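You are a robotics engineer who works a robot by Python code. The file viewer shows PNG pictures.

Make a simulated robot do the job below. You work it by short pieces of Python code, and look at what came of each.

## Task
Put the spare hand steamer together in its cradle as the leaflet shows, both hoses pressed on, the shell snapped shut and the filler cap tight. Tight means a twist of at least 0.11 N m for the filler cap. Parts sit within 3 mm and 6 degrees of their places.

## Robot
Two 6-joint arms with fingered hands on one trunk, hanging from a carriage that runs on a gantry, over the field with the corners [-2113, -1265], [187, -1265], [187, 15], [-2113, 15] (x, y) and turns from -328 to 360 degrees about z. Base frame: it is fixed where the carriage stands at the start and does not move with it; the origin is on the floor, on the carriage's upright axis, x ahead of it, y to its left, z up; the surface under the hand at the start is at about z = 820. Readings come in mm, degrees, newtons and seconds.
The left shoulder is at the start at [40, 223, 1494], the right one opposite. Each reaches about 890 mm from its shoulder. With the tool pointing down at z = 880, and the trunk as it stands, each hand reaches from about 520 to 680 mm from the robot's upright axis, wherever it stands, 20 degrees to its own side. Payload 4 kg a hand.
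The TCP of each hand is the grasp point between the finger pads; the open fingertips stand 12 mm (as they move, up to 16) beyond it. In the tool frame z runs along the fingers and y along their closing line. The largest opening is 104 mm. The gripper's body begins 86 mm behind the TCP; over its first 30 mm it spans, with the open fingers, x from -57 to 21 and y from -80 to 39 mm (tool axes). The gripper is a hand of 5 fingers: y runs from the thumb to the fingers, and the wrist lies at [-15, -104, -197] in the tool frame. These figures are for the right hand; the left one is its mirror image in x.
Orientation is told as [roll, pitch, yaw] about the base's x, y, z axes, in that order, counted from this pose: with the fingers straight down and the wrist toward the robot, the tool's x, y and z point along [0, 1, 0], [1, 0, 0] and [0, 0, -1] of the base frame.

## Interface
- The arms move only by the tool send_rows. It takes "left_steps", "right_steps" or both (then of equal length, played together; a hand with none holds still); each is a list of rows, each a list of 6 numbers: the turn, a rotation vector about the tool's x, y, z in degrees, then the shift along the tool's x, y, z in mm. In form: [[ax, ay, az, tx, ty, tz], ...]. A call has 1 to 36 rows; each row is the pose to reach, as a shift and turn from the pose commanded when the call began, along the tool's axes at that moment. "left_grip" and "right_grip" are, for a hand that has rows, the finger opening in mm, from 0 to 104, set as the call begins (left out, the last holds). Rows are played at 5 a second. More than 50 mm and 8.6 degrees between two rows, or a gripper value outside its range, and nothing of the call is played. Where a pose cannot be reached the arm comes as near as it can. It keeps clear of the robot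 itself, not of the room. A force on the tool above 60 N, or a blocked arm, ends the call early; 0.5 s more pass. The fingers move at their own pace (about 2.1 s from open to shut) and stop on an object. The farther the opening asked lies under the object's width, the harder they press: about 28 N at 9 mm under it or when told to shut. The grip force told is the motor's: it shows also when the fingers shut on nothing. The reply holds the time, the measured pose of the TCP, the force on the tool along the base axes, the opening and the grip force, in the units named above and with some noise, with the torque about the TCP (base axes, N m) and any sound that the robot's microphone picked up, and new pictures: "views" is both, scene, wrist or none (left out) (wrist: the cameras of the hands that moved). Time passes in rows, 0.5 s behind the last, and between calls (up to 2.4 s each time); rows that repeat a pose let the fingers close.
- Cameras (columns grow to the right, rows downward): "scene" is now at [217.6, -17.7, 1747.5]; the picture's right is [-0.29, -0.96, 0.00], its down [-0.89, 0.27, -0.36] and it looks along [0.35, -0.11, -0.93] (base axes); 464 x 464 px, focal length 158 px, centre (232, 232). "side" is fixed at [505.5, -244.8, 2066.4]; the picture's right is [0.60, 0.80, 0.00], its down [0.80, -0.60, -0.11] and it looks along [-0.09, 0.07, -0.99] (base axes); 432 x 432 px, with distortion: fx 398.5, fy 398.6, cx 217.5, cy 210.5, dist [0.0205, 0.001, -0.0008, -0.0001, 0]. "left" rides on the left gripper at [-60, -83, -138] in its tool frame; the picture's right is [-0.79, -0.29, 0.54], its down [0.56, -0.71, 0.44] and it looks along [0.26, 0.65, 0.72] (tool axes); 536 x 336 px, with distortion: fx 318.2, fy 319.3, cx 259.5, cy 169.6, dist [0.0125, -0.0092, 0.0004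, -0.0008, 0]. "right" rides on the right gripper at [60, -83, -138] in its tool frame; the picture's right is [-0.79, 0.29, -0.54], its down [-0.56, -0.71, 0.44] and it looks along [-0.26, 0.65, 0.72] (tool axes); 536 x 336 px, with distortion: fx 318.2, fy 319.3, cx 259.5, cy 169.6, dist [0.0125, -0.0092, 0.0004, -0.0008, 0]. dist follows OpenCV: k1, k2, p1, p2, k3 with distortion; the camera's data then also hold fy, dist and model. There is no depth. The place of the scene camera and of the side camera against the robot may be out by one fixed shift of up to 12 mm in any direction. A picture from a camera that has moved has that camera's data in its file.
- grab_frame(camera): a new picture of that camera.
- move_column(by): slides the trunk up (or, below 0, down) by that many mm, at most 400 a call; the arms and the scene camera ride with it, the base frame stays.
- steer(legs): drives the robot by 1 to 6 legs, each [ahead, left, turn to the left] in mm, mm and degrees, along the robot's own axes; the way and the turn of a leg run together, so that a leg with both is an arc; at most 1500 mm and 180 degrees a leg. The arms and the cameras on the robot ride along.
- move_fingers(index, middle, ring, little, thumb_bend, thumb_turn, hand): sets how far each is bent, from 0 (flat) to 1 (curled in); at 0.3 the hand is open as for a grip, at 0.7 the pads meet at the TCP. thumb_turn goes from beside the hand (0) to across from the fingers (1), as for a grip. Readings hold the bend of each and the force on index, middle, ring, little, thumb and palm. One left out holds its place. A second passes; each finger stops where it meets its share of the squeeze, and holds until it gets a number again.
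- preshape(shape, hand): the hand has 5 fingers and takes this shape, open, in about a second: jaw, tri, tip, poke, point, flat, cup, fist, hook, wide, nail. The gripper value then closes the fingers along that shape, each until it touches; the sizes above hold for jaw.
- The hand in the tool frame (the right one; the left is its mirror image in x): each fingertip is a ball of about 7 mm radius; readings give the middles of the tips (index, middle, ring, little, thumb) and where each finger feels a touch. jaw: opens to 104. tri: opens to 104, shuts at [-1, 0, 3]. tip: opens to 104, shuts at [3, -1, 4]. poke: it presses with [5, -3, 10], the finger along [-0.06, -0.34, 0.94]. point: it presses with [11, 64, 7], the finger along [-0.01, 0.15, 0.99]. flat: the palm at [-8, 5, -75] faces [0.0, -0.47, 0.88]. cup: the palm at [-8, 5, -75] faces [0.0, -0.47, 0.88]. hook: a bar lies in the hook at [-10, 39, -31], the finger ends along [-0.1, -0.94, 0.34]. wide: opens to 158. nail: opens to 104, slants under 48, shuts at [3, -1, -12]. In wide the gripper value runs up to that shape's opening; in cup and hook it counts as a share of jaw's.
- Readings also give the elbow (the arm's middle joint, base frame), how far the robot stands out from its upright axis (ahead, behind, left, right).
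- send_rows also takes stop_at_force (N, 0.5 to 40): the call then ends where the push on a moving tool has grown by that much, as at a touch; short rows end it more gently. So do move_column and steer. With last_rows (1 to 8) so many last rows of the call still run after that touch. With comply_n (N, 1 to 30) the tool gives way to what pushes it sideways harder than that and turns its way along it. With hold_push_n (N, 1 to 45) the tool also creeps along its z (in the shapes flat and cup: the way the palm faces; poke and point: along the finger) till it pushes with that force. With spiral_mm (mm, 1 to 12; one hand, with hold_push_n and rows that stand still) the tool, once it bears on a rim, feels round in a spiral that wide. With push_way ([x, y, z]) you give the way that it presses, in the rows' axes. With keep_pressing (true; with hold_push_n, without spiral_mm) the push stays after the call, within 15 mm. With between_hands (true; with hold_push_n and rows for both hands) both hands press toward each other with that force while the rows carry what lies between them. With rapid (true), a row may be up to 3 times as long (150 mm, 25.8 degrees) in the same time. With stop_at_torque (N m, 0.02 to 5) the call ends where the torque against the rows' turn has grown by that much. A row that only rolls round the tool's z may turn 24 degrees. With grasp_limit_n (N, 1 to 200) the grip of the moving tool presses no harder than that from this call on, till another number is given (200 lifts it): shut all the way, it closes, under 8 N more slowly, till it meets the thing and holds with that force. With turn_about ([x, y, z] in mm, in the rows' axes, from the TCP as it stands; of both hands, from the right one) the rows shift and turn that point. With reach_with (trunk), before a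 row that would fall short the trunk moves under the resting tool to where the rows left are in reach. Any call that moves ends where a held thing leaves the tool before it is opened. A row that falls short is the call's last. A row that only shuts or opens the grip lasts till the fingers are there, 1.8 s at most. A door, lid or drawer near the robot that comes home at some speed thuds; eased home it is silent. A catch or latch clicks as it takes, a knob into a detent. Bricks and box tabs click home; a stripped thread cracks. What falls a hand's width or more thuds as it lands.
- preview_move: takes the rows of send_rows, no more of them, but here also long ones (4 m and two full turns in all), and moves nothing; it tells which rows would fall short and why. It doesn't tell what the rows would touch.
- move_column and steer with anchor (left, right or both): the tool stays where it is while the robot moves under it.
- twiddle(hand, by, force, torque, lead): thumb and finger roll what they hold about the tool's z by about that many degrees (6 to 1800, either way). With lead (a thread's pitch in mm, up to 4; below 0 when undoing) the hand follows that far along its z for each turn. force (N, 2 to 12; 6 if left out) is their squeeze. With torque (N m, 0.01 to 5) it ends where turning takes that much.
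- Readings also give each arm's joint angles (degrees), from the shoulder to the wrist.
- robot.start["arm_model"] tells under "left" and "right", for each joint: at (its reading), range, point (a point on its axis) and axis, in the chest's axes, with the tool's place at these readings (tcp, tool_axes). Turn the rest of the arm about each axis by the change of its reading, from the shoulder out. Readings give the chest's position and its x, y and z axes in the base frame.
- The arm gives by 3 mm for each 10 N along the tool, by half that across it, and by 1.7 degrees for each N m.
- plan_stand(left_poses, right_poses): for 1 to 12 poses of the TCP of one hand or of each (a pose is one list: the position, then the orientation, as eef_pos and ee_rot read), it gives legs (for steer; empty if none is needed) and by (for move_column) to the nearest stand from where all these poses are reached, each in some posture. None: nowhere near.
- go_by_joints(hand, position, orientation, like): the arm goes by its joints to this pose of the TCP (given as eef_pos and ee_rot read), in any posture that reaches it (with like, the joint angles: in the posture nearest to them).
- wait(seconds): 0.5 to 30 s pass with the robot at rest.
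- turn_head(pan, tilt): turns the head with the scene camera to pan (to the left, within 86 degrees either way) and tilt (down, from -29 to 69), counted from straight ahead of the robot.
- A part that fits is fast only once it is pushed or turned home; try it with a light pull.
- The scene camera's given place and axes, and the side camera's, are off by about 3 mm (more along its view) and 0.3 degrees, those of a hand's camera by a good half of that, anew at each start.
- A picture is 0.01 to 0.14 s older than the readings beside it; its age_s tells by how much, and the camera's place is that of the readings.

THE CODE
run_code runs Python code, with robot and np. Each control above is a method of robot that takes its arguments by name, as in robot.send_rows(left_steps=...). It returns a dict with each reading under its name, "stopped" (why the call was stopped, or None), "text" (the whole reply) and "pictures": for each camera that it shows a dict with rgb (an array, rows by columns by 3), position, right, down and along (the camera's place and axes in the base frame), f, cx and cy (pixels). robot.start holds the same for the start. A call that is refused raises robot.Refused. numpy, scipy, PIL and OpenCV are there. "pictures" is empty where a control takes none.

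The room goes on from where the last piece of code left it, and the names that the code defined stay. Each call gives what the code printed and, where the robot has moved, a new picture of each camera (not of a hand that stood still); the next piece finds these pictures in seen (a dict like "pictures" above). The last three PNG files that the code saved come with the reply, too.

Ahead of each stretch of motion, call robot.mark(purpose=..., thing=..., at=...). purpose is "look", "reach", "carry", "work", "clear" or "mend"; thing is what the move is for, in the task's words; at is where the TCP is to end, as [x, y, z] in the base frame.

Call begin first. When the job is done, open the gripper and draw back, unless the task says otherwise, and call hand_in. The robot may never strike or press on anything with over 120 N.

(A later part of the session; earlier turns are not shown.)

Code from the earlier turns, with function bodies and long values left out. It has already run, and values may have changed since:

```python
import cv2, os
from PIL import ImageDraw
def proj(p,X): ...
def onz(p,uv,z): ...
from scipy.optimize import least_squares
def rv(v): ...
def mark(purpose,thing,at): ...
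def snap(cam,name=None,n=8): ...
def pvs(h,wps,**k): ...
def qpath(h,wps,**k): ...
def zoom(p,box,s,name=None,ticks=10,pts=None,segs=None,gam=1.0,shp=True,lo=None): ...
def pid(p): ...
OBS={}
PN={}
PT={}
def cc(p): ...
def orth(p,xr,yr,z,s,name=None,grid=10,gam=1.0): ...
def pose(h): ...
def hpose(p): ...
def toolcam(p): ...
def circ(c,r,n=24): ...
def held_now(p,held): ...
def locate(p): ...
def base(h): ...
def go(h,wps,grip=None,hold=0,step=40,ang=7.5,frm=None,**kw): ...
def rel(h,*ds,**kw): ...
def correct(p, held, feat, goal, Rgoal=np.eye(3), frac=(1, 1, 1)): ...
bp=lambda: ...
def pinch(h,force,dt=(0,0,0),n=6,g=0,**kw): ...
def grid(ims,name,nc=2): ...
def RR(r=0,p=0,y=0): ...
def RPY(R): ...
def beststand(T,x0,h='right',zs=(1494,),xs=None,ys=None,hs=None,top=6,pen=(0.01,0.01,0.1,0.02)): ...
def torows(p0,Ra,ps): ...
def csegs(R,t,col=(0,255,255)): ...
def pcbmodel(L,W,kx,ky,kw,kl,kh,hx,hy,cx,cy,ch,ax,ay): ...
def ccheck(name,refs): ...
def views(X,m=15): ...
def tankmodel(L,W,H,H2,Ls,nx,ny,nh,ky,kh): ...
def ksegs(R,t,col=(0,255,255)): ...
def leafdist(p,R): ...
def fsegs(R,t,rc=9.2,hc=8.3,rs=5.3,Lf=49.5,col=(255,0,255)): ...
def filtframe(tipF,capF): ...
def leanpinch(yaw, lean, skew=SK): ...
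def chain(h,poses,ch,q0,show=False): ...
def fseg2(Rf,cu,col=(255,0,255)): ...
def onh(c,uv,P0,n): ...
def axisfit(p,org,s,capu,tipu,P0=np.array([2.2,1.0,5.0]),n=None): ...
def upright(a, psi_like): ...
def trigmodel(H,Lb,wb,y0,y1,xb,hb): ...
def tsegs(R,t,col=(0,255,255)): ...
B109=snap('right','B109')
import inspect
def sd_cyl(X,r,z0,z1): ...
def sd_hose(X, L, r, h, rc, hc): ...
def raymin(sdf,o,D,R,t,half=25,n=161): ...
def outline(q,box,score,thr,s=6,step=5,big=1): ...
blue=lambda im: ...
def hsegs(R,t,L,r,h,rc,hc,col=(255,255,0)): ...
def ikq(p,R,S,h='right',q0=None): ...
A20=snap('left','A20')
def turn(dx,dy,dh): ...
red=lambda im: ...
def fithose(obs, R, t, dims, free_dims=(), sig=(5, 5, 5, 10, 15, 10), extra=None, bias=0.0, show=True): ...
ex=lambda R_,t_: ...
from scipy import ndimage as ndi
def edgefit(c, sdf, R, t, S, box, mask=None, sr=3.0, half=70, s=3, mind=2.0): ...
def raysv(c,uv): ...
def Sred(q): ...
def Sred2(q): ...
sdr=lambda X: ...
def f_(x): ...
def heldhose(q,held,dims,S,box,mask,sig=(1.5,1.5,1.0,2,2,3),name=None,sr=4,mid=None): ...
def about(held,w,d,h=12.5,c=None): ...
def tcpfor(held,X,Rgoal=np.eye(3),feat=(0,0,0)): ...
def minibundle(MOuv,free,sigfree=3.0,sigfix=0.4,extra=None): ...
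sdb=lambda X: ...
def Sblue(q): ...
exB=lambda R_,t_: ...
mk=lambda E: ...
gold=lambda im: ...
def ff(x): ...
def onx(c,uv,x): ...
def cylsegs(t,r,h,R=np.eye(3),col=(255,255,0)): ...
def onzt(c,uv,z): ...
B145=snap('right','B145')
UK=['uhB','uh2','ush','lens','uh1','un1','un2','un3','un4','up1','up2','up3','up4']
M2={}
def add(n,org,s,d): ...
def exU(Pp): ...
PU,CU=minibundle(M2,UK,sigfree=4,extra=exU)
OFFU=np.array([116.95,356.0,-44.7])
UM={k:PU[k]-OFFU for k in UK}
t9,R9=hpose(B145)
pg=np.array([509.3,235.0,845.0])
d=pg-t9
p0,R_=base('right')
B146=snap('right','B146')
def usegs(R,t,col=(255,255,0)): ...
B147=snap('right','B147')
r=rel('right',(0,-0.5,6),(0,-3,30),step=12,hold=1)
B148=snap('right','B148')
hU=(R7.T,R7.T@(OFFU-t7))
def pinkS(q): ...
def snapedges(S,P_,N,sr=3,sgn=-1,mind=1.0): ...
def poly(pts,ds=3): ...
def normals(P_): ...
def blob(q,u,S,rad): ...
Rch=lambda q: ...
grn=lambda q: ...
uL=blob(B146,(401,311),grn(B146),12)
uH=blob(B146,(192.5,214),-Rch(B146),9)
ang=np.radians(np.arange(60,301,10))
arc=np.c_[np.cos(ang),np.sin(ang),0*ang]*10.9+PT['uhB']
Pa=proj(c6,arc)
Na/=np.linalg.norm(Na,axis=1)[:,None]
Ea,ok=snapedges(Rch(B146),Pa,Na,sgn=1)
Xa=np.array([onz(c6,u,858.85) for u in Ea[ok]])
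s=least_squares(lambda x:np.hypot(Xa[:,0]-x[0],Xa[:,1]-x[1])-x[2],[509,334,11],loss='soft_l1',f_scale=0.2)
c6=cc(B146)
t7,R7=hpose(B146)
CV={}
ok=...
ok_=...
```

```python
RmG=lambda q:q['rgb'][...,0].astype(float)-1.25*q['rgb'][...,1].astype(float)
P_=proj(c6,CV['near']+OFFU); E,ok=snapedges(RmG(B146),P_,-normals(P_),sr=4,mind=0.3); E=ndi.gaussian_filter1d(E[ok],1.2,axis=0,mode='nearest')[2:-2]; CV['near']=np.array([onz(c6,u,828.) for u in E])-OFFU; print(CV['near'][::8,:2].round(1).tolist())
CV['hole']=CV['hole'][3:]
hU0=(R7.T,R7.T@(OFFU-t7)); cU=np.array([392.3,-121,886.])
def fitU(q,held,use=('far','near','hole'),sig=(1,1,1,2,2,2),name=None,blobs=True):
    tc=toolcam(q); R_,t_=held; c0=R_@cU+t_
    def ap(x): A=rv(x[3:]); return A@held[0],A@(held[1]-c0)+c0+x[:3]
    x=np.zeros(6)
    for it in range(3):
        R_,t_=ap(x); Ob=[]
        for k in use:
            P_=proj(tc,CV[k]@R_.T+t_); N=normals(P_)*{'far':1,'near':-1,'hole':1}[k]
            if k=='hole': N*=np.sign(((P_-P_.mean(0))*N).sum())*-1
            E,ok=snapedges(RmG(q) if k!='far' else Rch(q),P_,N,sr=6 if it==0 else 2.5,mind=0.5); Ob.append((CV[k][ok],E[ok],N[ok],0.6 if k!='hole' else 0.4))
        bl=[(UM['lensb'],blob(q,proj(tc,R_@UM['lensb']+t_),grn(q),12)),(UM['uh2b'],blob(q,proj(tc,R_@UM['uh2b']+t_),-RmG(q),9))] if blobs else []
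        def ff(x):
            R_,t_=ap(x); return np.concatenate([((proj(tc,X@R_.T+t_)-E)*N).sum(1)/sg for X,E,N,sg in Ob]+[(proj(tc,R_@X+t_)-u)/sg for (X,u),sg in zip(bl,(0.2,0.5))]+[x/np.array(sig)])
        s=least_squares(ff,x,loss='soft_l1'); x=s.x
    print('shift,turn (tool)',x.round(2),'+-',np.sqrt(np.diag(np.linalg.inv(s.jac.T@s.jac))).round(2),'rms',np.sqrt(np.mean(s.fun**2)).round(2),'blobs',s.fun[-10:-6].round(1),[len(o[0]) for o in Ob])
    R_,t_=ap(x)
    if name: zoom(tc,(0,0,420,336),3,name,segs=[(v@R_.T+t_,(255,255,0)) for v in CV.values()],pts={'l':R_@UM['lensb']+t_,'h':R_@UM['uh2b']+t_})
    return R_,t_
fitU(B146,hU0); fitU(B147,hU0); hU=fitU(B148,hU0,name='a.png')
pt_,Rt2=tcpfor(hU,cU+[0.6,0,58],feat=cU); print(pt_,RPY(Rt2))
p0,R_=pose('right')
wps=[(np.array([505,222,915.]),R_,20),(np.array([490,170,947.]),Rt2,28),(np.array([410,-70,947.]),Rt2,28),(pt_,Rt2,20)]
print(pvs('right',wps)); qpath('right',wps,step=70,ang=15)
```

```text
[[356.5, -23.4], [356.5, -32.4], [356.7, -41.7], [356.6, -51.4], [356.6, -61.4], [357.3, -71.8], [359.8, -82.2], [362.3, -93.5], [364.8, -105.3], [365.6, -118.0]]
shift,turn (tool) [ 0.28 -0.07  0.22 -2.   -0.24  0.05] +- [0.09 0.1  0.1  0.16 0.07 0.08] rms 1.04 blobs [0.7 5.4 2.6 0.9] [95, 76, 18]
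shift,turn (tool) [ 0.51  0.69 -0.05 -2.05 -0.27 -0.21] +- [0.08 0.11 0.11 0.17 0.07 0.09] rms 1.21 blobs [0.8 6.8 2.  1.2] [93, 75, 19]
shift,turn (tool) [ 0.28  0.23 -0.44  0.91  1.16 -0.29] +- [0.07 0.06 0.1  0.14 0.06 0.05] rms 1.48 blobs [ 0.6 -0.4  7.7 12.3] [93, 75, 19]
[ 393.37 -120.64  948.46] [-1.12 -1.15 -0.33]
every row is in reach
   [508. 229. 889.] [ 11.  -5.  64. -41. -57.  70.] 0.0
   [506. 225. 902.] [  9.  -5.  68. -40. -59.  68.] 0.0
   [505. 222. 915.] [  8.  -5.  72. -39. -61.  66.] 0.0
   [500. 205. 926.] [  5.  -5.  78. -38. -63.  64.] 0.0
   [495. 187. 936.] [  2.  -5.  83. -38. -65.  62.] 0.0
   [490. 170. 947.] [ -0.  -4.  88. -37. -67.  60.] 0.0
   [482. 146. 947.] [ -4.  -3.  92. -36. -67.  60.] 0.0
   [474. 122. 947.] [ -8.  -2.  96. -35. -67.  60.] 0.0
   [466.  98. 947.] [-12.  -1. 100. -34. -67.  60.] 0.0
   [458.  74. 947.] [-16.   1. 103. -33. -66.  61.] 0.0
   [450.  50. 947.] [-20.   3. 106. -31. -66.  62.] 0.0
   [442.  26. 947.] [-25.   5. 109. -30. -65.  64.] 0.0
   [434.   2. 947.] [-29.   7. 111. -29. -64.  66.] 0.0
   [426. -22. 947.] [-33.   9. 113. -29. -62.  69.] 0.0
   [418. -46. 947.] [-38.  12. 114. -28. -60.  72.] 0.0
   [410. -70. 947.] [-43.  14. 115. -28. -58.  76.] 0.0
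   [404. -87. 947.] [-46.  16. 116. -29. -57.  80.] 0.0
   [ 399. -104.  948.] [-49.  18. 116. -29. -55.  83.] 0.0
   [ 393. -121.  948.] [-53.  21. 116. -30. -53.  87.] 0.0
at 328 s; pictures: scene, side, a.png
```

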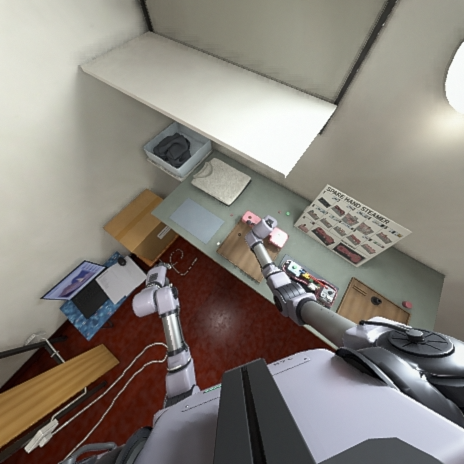

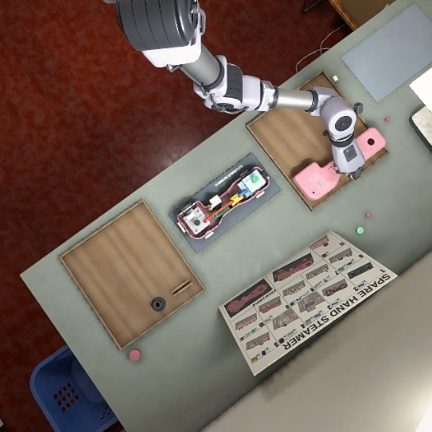

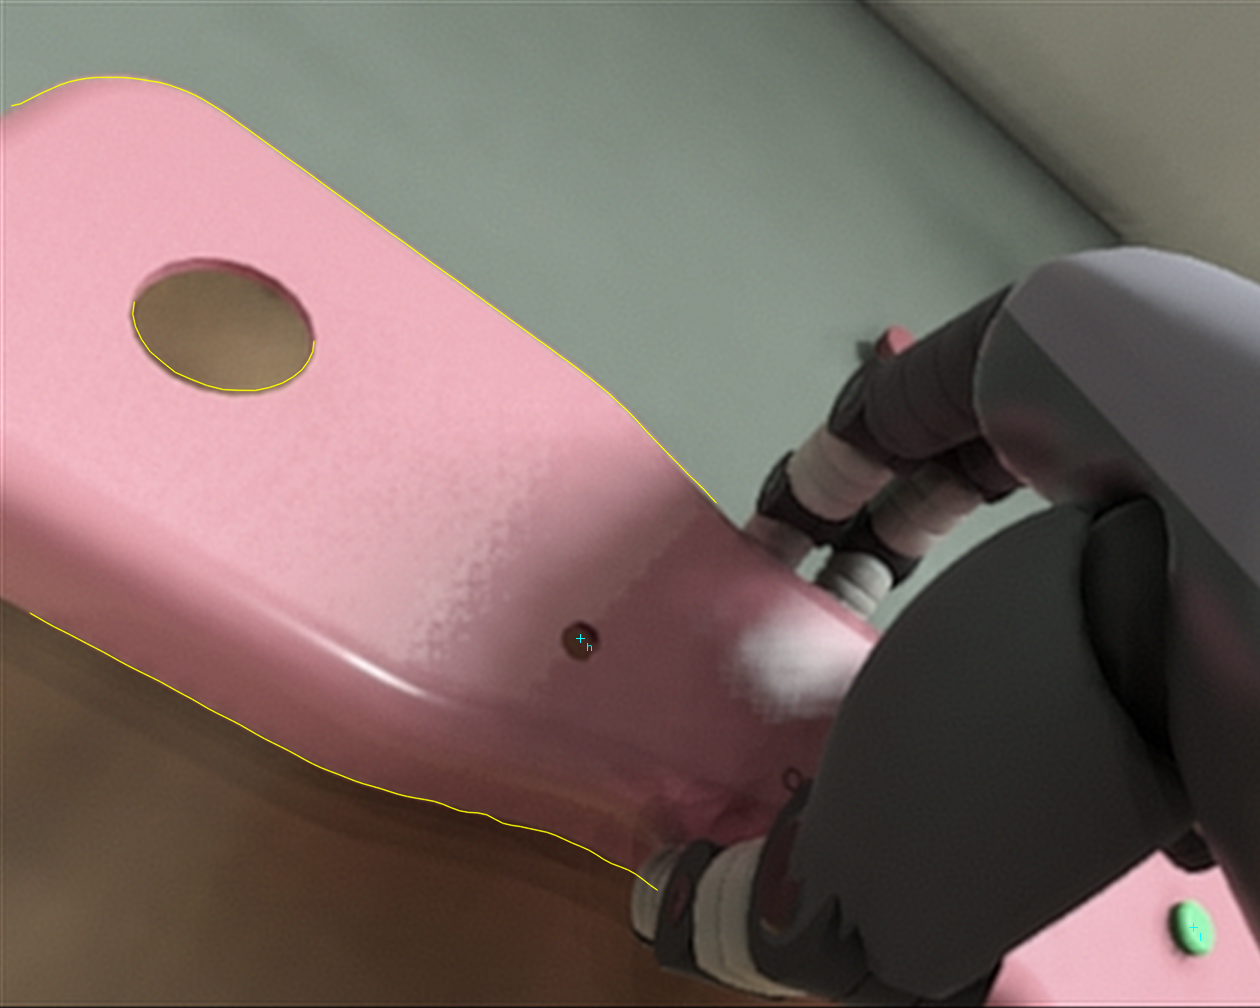

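```python
src=inspect.getsource(fitU).replace("RmG(q) if k!='far' else Rch(q)","RmG(q) if k=='near' else Rch(q)").replace("-RmG(q),9","-Rch(q),9"); exec(src)
fitU(B146,hU0); fitU(B147,hU0,sig=(1,1,1,0.4,2,2)); hU=fitU(B148,hU0,sig=(1,1,1,0.4,2,2))
pt_,Rt2=tcpfor(hU,cU+[0.6,0,58],feat=cU); print(pt_,RPY(Rt2))
p0,R_=base('right')
wps=[(np.array([505,222,917.]),R_,20),(np.array([488,170,949.]),Rt2,28),(np.array([410,-70,949.]),Rt2,28),(pt_,Rt2,20)]
r=go('right',wps,hold=1); print(r['right_fingertips'])
B149=snap('right','B149')
Rn,tn=held_now(B149,hU)
LK=['c_n2','t_S','t_E','t_V','t_C','cr2','cr3','c_pin1']
zoom(cc(B149),(0,0,420,336),3,'a.png',segs=usegs(Rn,tn)+cylsegs(np.array([392.5,-22,913.5]),10,8.5,col=(0,255,0))+[(CV['near'],(0,255,255))],pts={k:PT[k] for k in LK})
```

```text
shift,turn (tool) [-0.01 -0.01 -0.01  0.02  0.01 -0.  ] +- [0.05 0.05 0.08 0.11 0.05 0.04] rms 0.52 blobs [0.  0.1 0.1 0. ] [95, 77, 19]
shift,turn (tool) [ 0.09  0.8  -0.32 -0.01  0.05 -0.37] +- [0.05 0.05 0.08 0.11 0.05 0.04] rms 0.78 blobs [0.2 0.1 0.2 0.1] [94, 75, 19]
shift,turn (tool) [ 0.06  0.43 -0.15 -0.38  1.22 -0.47] +- [0.06 0.06 0.08 0.12 0.05 0.04] rms 1.0 blobs [ 0.  -0.2 -0.7  0.8] [93, 77, 19]
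[ 393.27 -120.4   948.73] [-1.19  0.13 -0.52]
right t 332.1 p [392.8, -121.0, 947.6] rot [-1.0, 0.2, -0.4] F [-0.5, 0.5, -0.8] T [0.05, 0.0, -0.02] open 44.0 gf 24.0 ff [11.8, 11.5, 0.0, 0.0, 23.2, 0.1]
[[8.5, 31.3, 3.9], [-10.0, 31.7, 3.5], [-26.8, -5.2, -66.0], [-43.6, -6.7, -70.5], [0.0, -32.1, 3.0]]
at 332 s; pictures: scene, right, side, a.png
```

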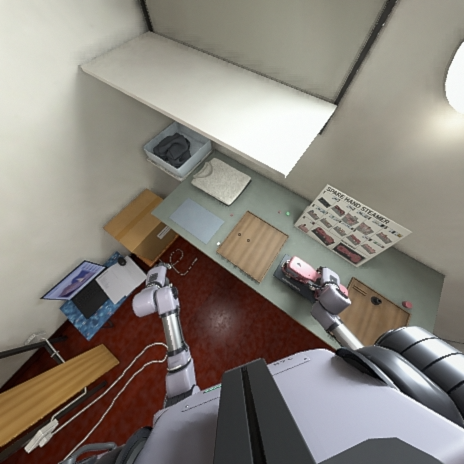

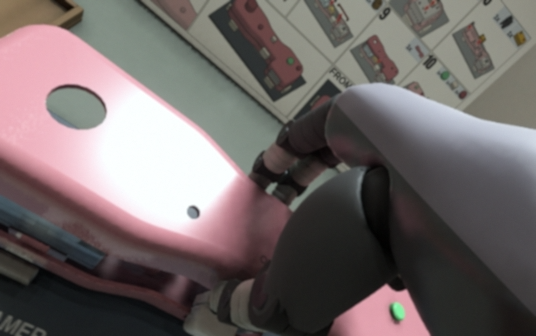

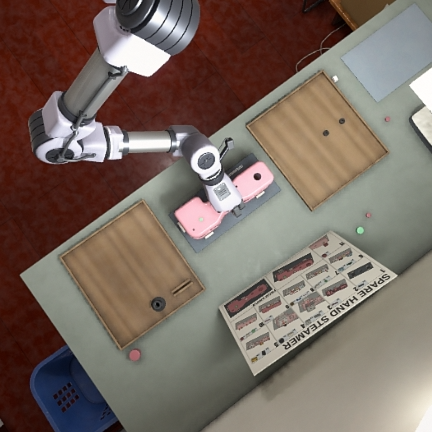

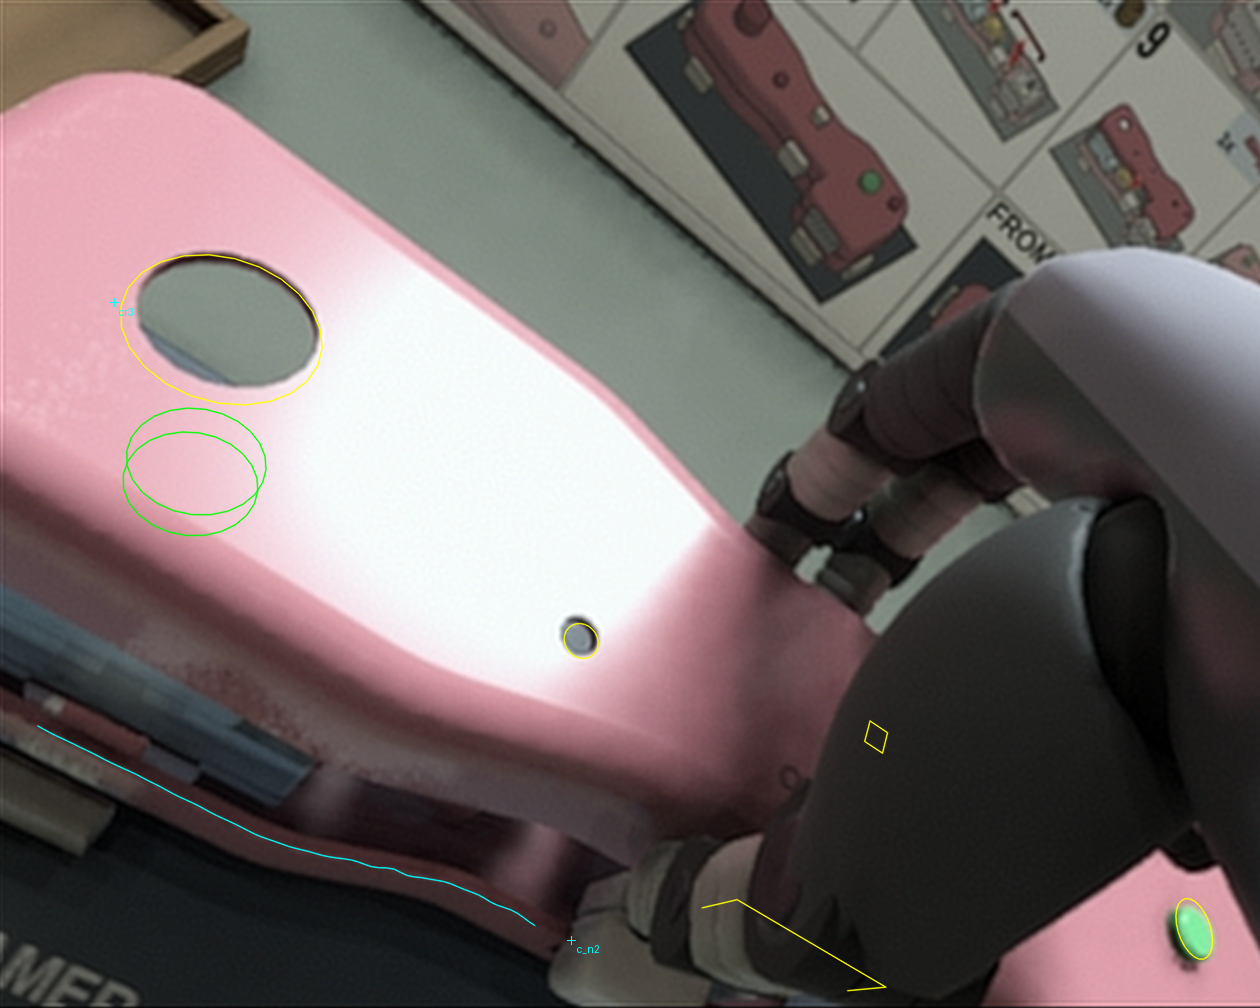

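```python
hU1=fitU(B149,hU,use=('far','hole'),sig=(0.7,0.7,0.7,0.3,1,1))
d=correct(B149,hU1,cU,cU+[0.7,0,27.5])
r=rel('right',d+[0,0,14,0,0,0],d,step=12,hold=1)
B150=snap('right','B150',n=12)
hU2=fitU(B150,hU1,use=('far','hole'),sig=(0.5,0.5,0.5,0.3,0.5,0.5))
d=correct(B150,hU2,cU,cU+[0.7,0,27.5])
Rn,tn=held_now(B150,hU2)
zoom(cc(B150),(0,60,260,336),4.5,'a.png',segs=usegs(Rn,tn)+cylsegs(np.array([392.5,-22,913.5]),10,8.5,col=(0,255,0))+[(CV['near'],(0,255,255))],pts={k:PT[k] for k in LK},gam=0.7)
```

```text
shift,turn (tool) [0.27 0.   0.   0.39 0.08 0.66] +- [0.07 0.1  0.11 0.16 0.07 0.05] rms 0.39 blobs [-0.2  0.1  0.   1.7] [95, 19]
part point [ 392.15 -120.24  943.76] turn [-0.3  -0.48  0.62] shift [  0.81  -0.73 -30.26]
right t 333.4 p [393.7, -120.8, 916.5] rot [-1.4, 0.0, -0.1] F [-0.4, -0.1, 0.0] T [-0.01, -0.02, -0.02] open 44.0 gf 23.7 ff [11.8, 11.3, 0.0, 0.1, 23.3, 0.0]
shift,turn (tool) [-0.02 -0.09 -0.08  0.17  0.09 -0.01] +- [0.07 0.1  0.11 0.16 0.07 0.06] rms 0.35 blobs [-0.3  0.   0.9  1.5] [95, 19]
part point [ 393.24 -122.4   912.95] turn [-0.   -0.31  0.12] shift [-0.26  1.4   0.55]
at 333 s; pictures: scene, right, side, a.png
```

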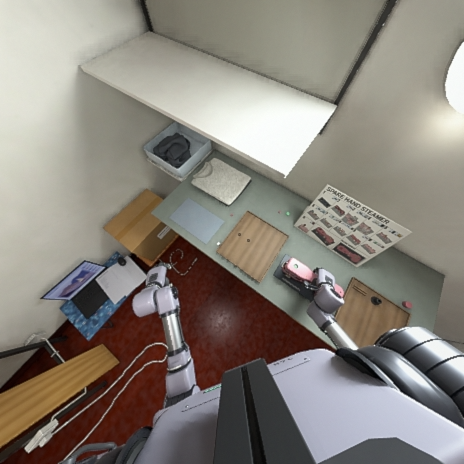

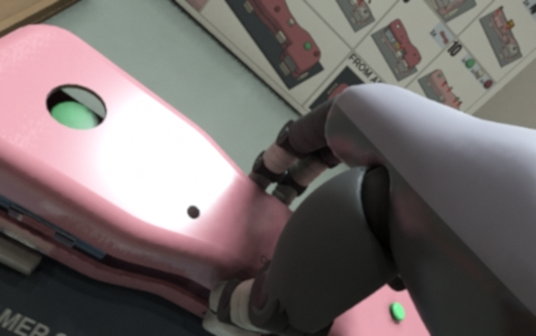

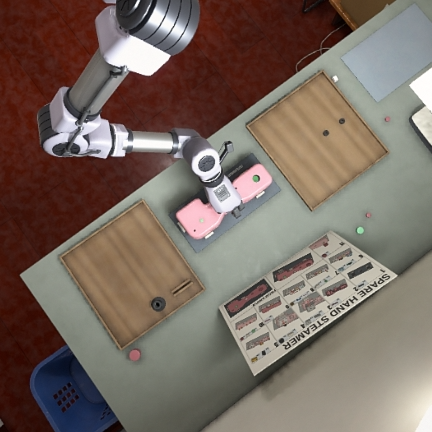

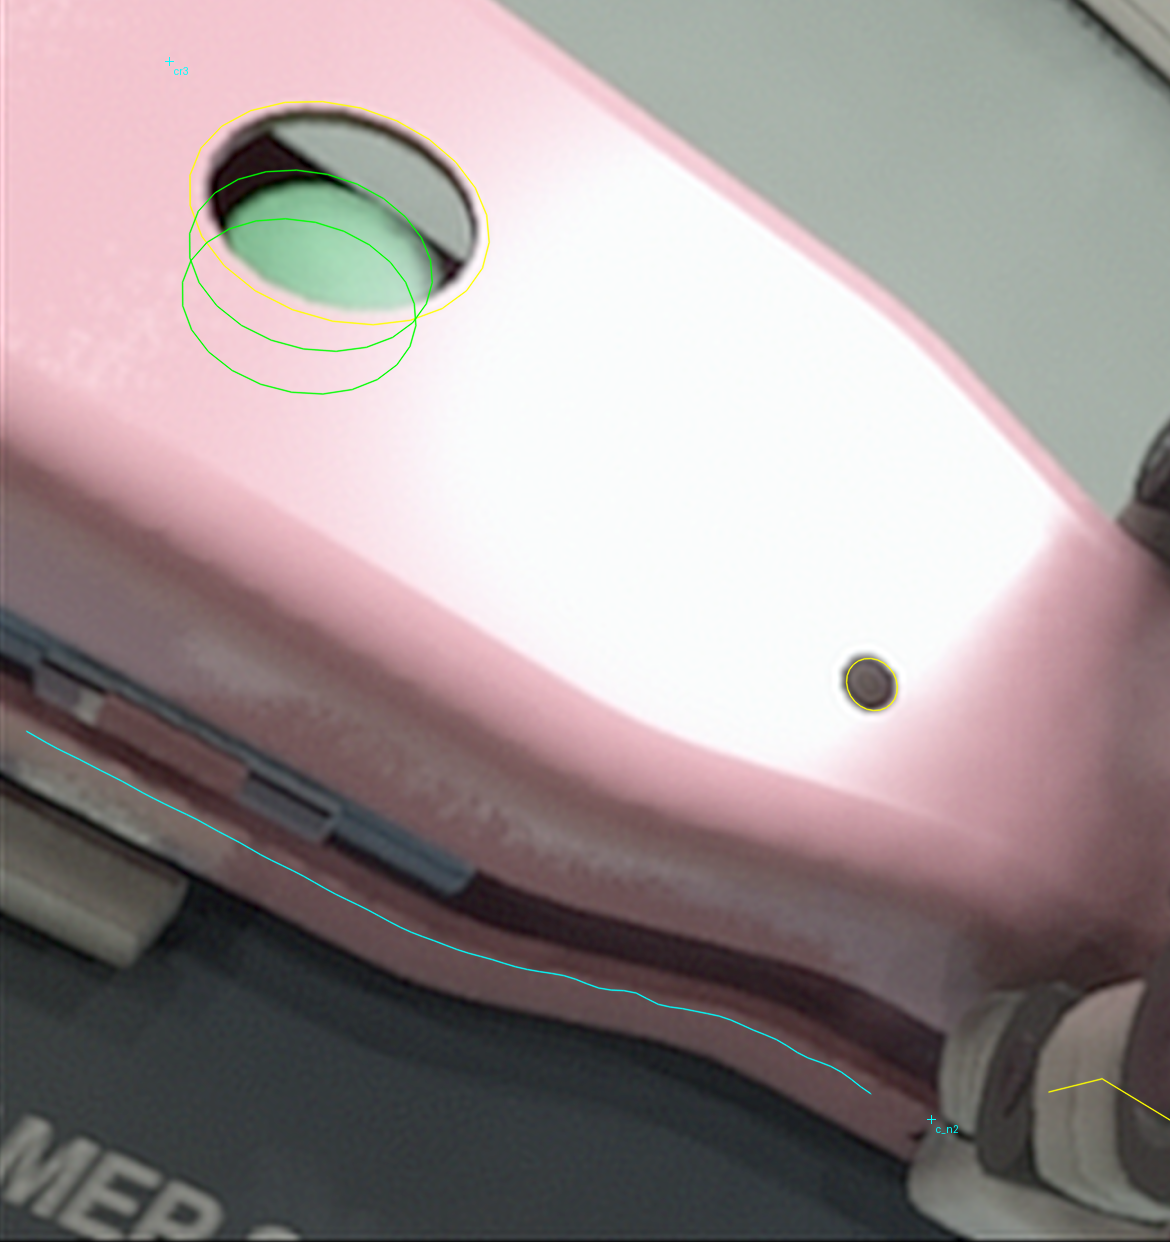

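```python
def GS(q):
    a=q['rgb'].astype(float); return a[...,1]-0.5*(a[...,0]+a[...,2])
obsf=[]
ims=[]
for n in ['B109','B115','B133','A20','B141']:
    q=globals()[n]; c=cc(q); u=proj(c,np.array([392.5,-22,918.])).astype(int)
    box=(max(u[0]-32,0),max(u[1]-34,0),u[0]+32,u[1]+34)
    uv=outline(q,box,lambda im:im[...,1]-0.5*(im[...,0]+im[...,2]),22,step=8); obsf.append((q,uv,raysv(c,uv)))
    im=zoom(c,box,5); d_=ImageDraw.Draw(im)
    for u in (uv-box[:2])*5: d_.ellipse((u[0]-1,u[1]-1,u[0]+1,u[1]+1),fill=(255,0,0))
    ims.append(im)
def ff(x):
    out=[]
    for i,(q,uv,D) in enumerate(obsf):
        t=np.array([x[0],x[1],x[2]])+x[6+3*i:9+3*i]
        out.append((raymin(lambda X:sd_cyl(X,x[3]-.7,-x[4]+.7,-.7)-.7,cc(q)['position'],D,np.eye(3),t,half=25)-x[5]*np.linalg.norm(cc(q)['position']-t)/318)/0.5)
    out.append(x[6:]/0.5); out.append([x[5]/0.2]); return np.concatenate(out)
s=least_squares(ff,np.r_[392.5,-22,922,10,8,0.01,np.zeros(15)+.01],loss='soft_l1'); print(s.x[:6].round(2),s.x[6:].round(1)); FC=s.x[:5]
c=cc(B150)
ang=np.radians(np.arange(-70,50,8)); cen=np.array(FC[:3]); arc=np.c_[np.cos(ang),np.sin(ang),0*ang]*(FC[3]-.2)+cen-[0,0,.2]
Pa=proj(c,arc); Na=Pa-proj(c,cen); Na/=np.linalg.norm(Na,axis=1)[:,None]
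Ea,ok=snapedges(GS(B150),Pa,Na,sr=5); Xa=np.array([onz(c,u,cen[2]-.2) for u in Ea[ok]])
s=least_squares(lambda x:np.hypot(Xa[:,0]-x[0],Xa[:,1]-x[1])-(FC[3]-.2),cen[:2],loss='soft_l1',f_scale=0.2); print('cap now',s.x,s.fun.round(1))
print('hole',Rn@UM['uhB']+tn)
im=zoom(c,(40,75,115,140),5); d_=ImageDraw.Draw(im)
for u in (Ea[ok]-(40,75))*5: d_.ellipse((u[0]-1,u[1]-1,u[0]+1,u[1]+1),fill=(255,0,0))
grid(ims+[im],'a.png',3)
```

```text
[392.69 -22.01 922.74   9.17   9.44   0.49] [-0.   0.3 -0.1 -0.3  0.1 -0.  -0.  -0.1 -0.2  0.1  0.1  0.6  0.2 -0.5 -0.1]
cap now [392.22 -22.98] [ 0.3  1.   1.2 -0.9 -0.5  0.1 -0.7 -0.2 -0.   0.  -0.   0.1  0.1  0.1  0.1]
hole [393.45 -23.09 930.5 ]
at 333 s; pictures: a.png
```

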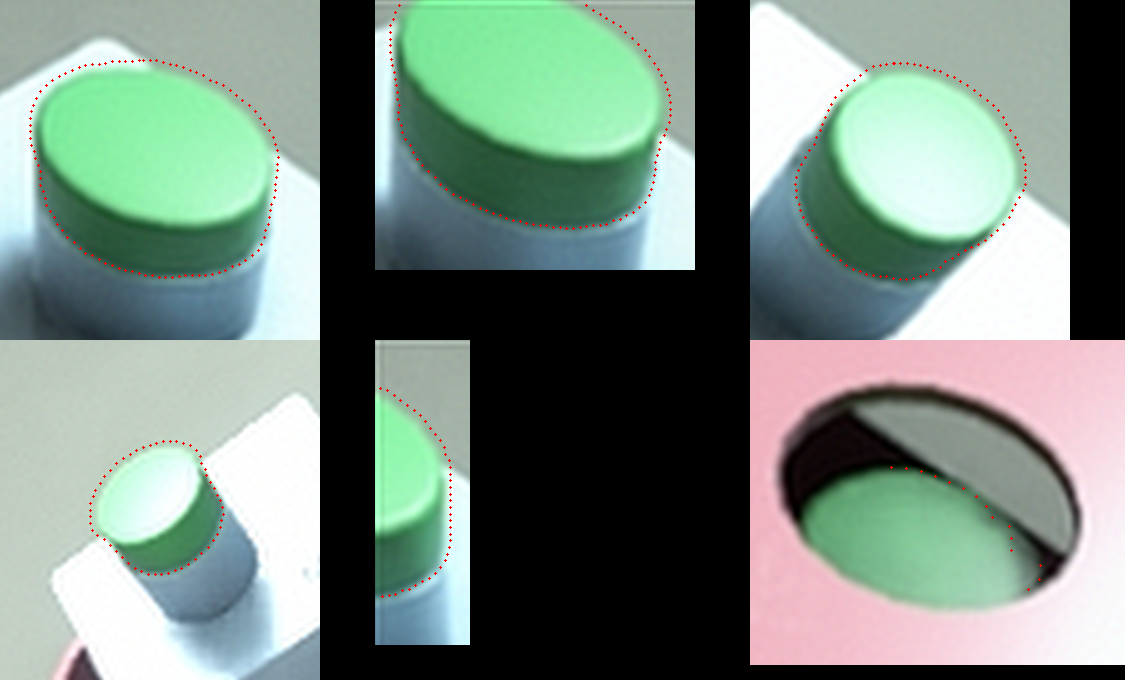

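```python
B150b=snap('right','B150b',n=32)
a=zoom(cc(B150b),(0,180,240,336),6,lo=(0,110),gam=1.0,segs=[(CV['near'],(0,255,255)),(CV['near']@Rn.T+tn,(255,255,0))],pts={k:PT[k] for k in ['c_n1','c_n2']}); a.save('a.png')
zoom(cc(A20),(270,60,480,200),6,'b.png',segs=[(CV['near'],(0,255,255))],pts={k:PT[k] for k in ['c_n1','c_n2']})
zoom(cc(B109),(0,130,240,290),5,'c.png',segs=[(CV['near'],(0,255,255))],pts={k:PT[k] for k in ['c_n1','c_n2']})
```

```text
at 333 s; pictures: a.png, b.png, c.png
```

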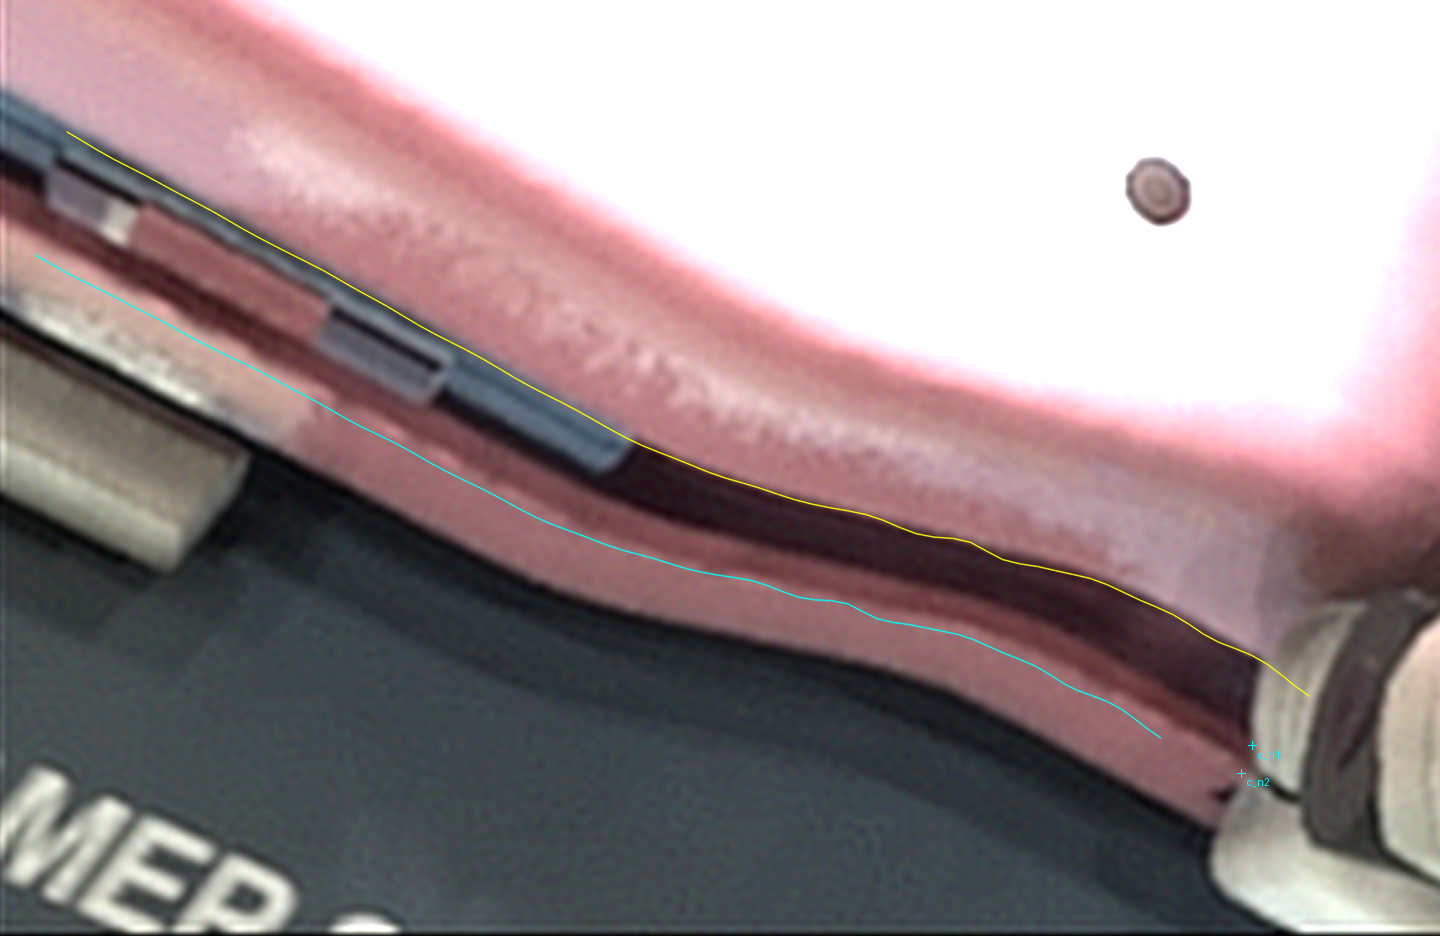

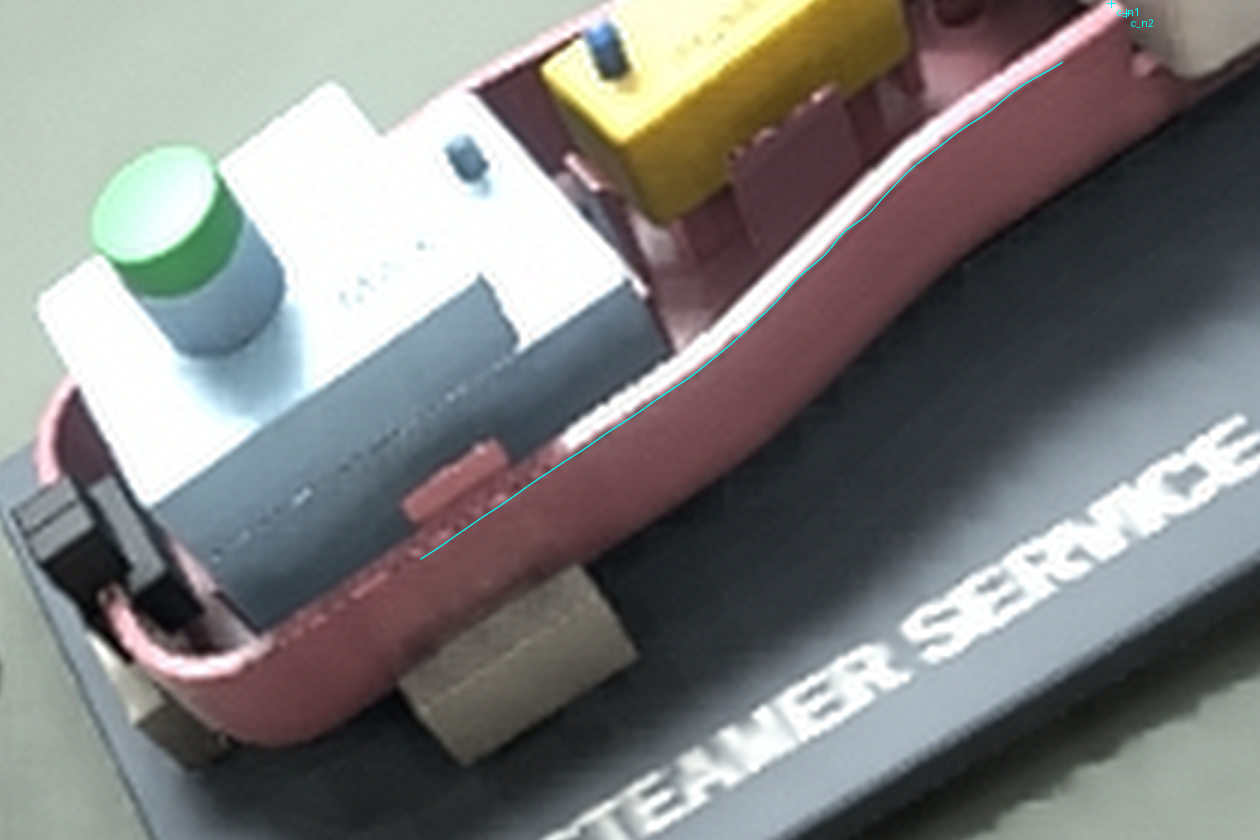

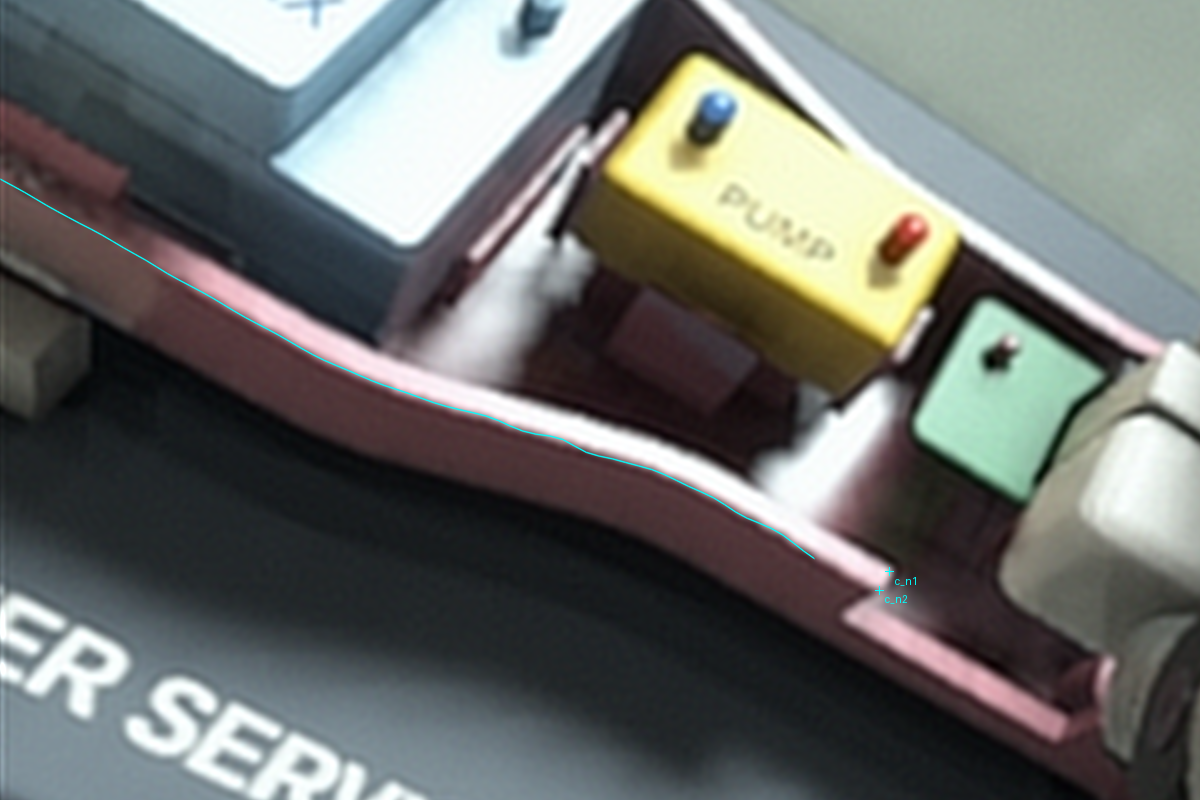

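```python
def planepatch(q,O,U_,V_,w,s):
    g=np.arange(-w,w+1)*s; X=O+g[None,:,None]*U_+g[:,None,None]*V_; uv=proj(cc(q),X).astype(np.float32)
    if uv.min()<0 or uv[...,0].max()>535 or uv[...,1].max()>335: return None
    return cv2.remap(q['rgb'].astype(np.float32).mean(2),uv[...,0],uv[...,1],cv2.INTER_CUBIC)
def planeshift(q,ref,O,U_,V_,w=20,sr=12,s=0.35):
    T_=planepatch(ref,O,U_,V_,w,s); I=planepatch(q,O,U_,V_,w+sr,s)
    if T_ is None or I is None: return None
    rr=cv2.matchTemplate(I,T_,cv2.TM_CCOEFF_NORMED); j,i=np.unravel_index(rr.argmax(),rr.shape)
    if min(i,j)==0 or max(i,j)==2*sr: return None
    du=i-sr+.5*(rr[j,i-1]-rr[j,i+1])/(rr[j,i-1]-2*rr[j,i]+rr[j,i+1]);dv=j-sr+.5*(rr[j-1,i]-rr[j+1,i])/(rr[j-1,i]-2*rr[j,i]+rr[j+1,i])
    return round(float(rr.max()),2),(du*s*U_+dv*s*V_).round(2)
ex_,ey_=np.eye(3)[:2]
for n in ['B150','B149']:
    for ref in ['A20','B109','B129','B132']:
        print(n,ref,planeshift(globals()[n],globals()[ref],np.array([329,-52,834.2]),ex_,ey_,w=11,sr=9))
for n in ['B141','B143','B142','B132','B129']: print(n,'vs A20',planeshift(globals()[n],A20,np.array([326.5,-104,834.2]),ex_,ey_,w=20,sr=9))
print('B109 vs A20',planeshift(B109,A20,np.array([326.5,-104,834.2]),ex_,ey_,w=20,sr=9))
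ims=[]
for n in ['B150b','B109','B141','B143']:
    ims.append(orth(globals()[n],(315,385),(-140,-10),872.7,7,gam=0.55 if n=='B150b' else 0.8))
grid(ims,'a.png',2)
```

```text
B150 A20 None
B150 B109 None
B150 B129 None
B150 B132 None
B149 A20 None
B149 B109 None
B149 B129 None
B149 B132 None
B141 vs A20 (0.95, array([-0.35, -1.1 , -0.  ]))
B143 vs A20 (0.95, array([0.42, 0.32, 0.  ]))
B142 vs A20 (0.94, array([0.77, 0.35, 0.  ]))
B132 vs A20 (0.96, array([-0.25, -0.57, -0.  ]))
B129 vs A20 (0.95, array([1.43, 0.25, 0.  ]))
B109 vs A20 (0.95, array([-0.14, -0.62, -0.  ]))
at 333 s; pictures: a.png
```

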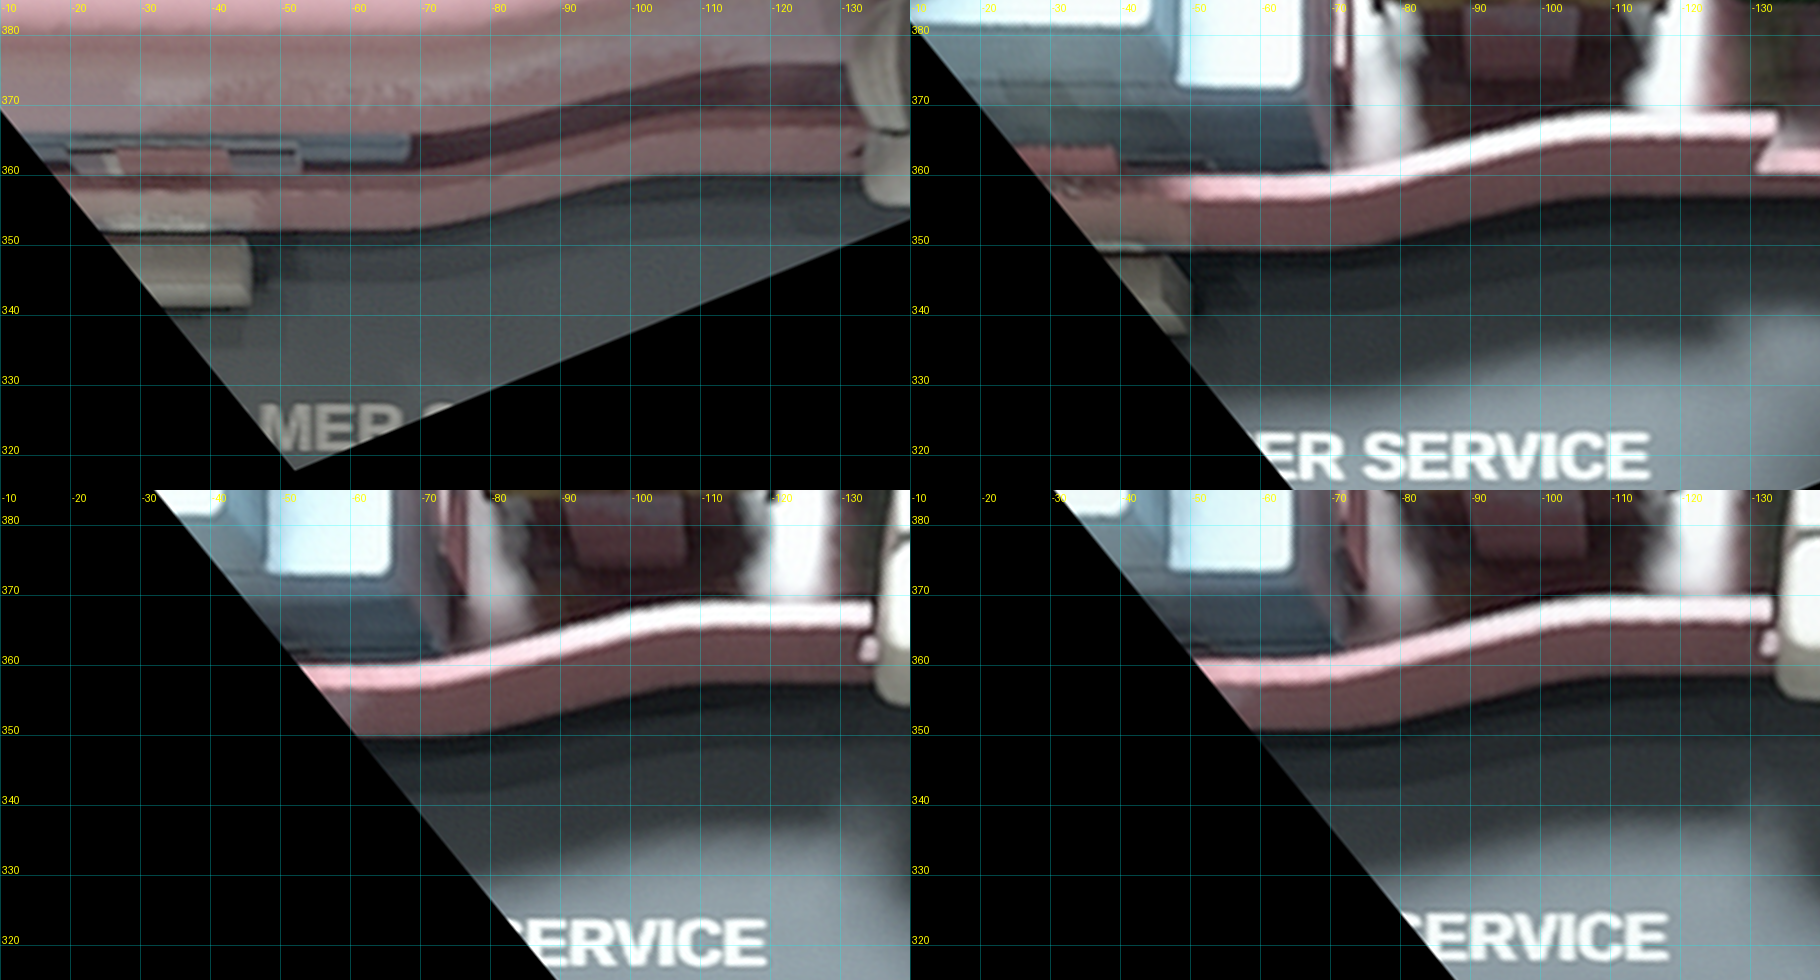

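```python
r=rel('right',(-0.3,0.5,-4,0,-0.2,0.05),(-0.3,0.5,-27,0,-0.2,0.05),step=3.5,stop_at_force=3)
B151=snap('right','B151',n=16)
hU3=fitU(B151,hU2,use=('far','hole'),sig=(0.5,0.5,0.5,0.3,1,0.5))
d=correct(B151,hU3,cU,cU+[0.7,0,0])
Rn,tn=held_now(B151,hU3)
zoom(cc(B151),(0,60,260,336),4.5,'a.png',segs=[(CV['near'],(0,255,255))],gam=0.65)
```

```text
right t 335.7 p [394.4, -120.8, 890.9] rot [-1.4, 0.0, -0.1] F [-0.5, 0.2, -0.6] T [0.03, 0.05, 0.02] open 44.1 gf 23.7 ff [11.6, 11.4, 0.0, 0.0, 23.4, 0.0]
shift,turn (tool) [ 0.05 -0.03 -0.01 -0.12  0.14 -0.19] +- [0.07 0.1  0.11 0.15 0.07 0.05] rms 0.38 blobs [-0.1  0.1  0.1  1.4] [95, 19]
part point [ 392.16 -121.11  886.7 ] turn [-0.08 -0.21 -0.07] shift [ 0.82  0.11 -0.7 ]
at 336 s; pictures: scene, right, side, a.png
```

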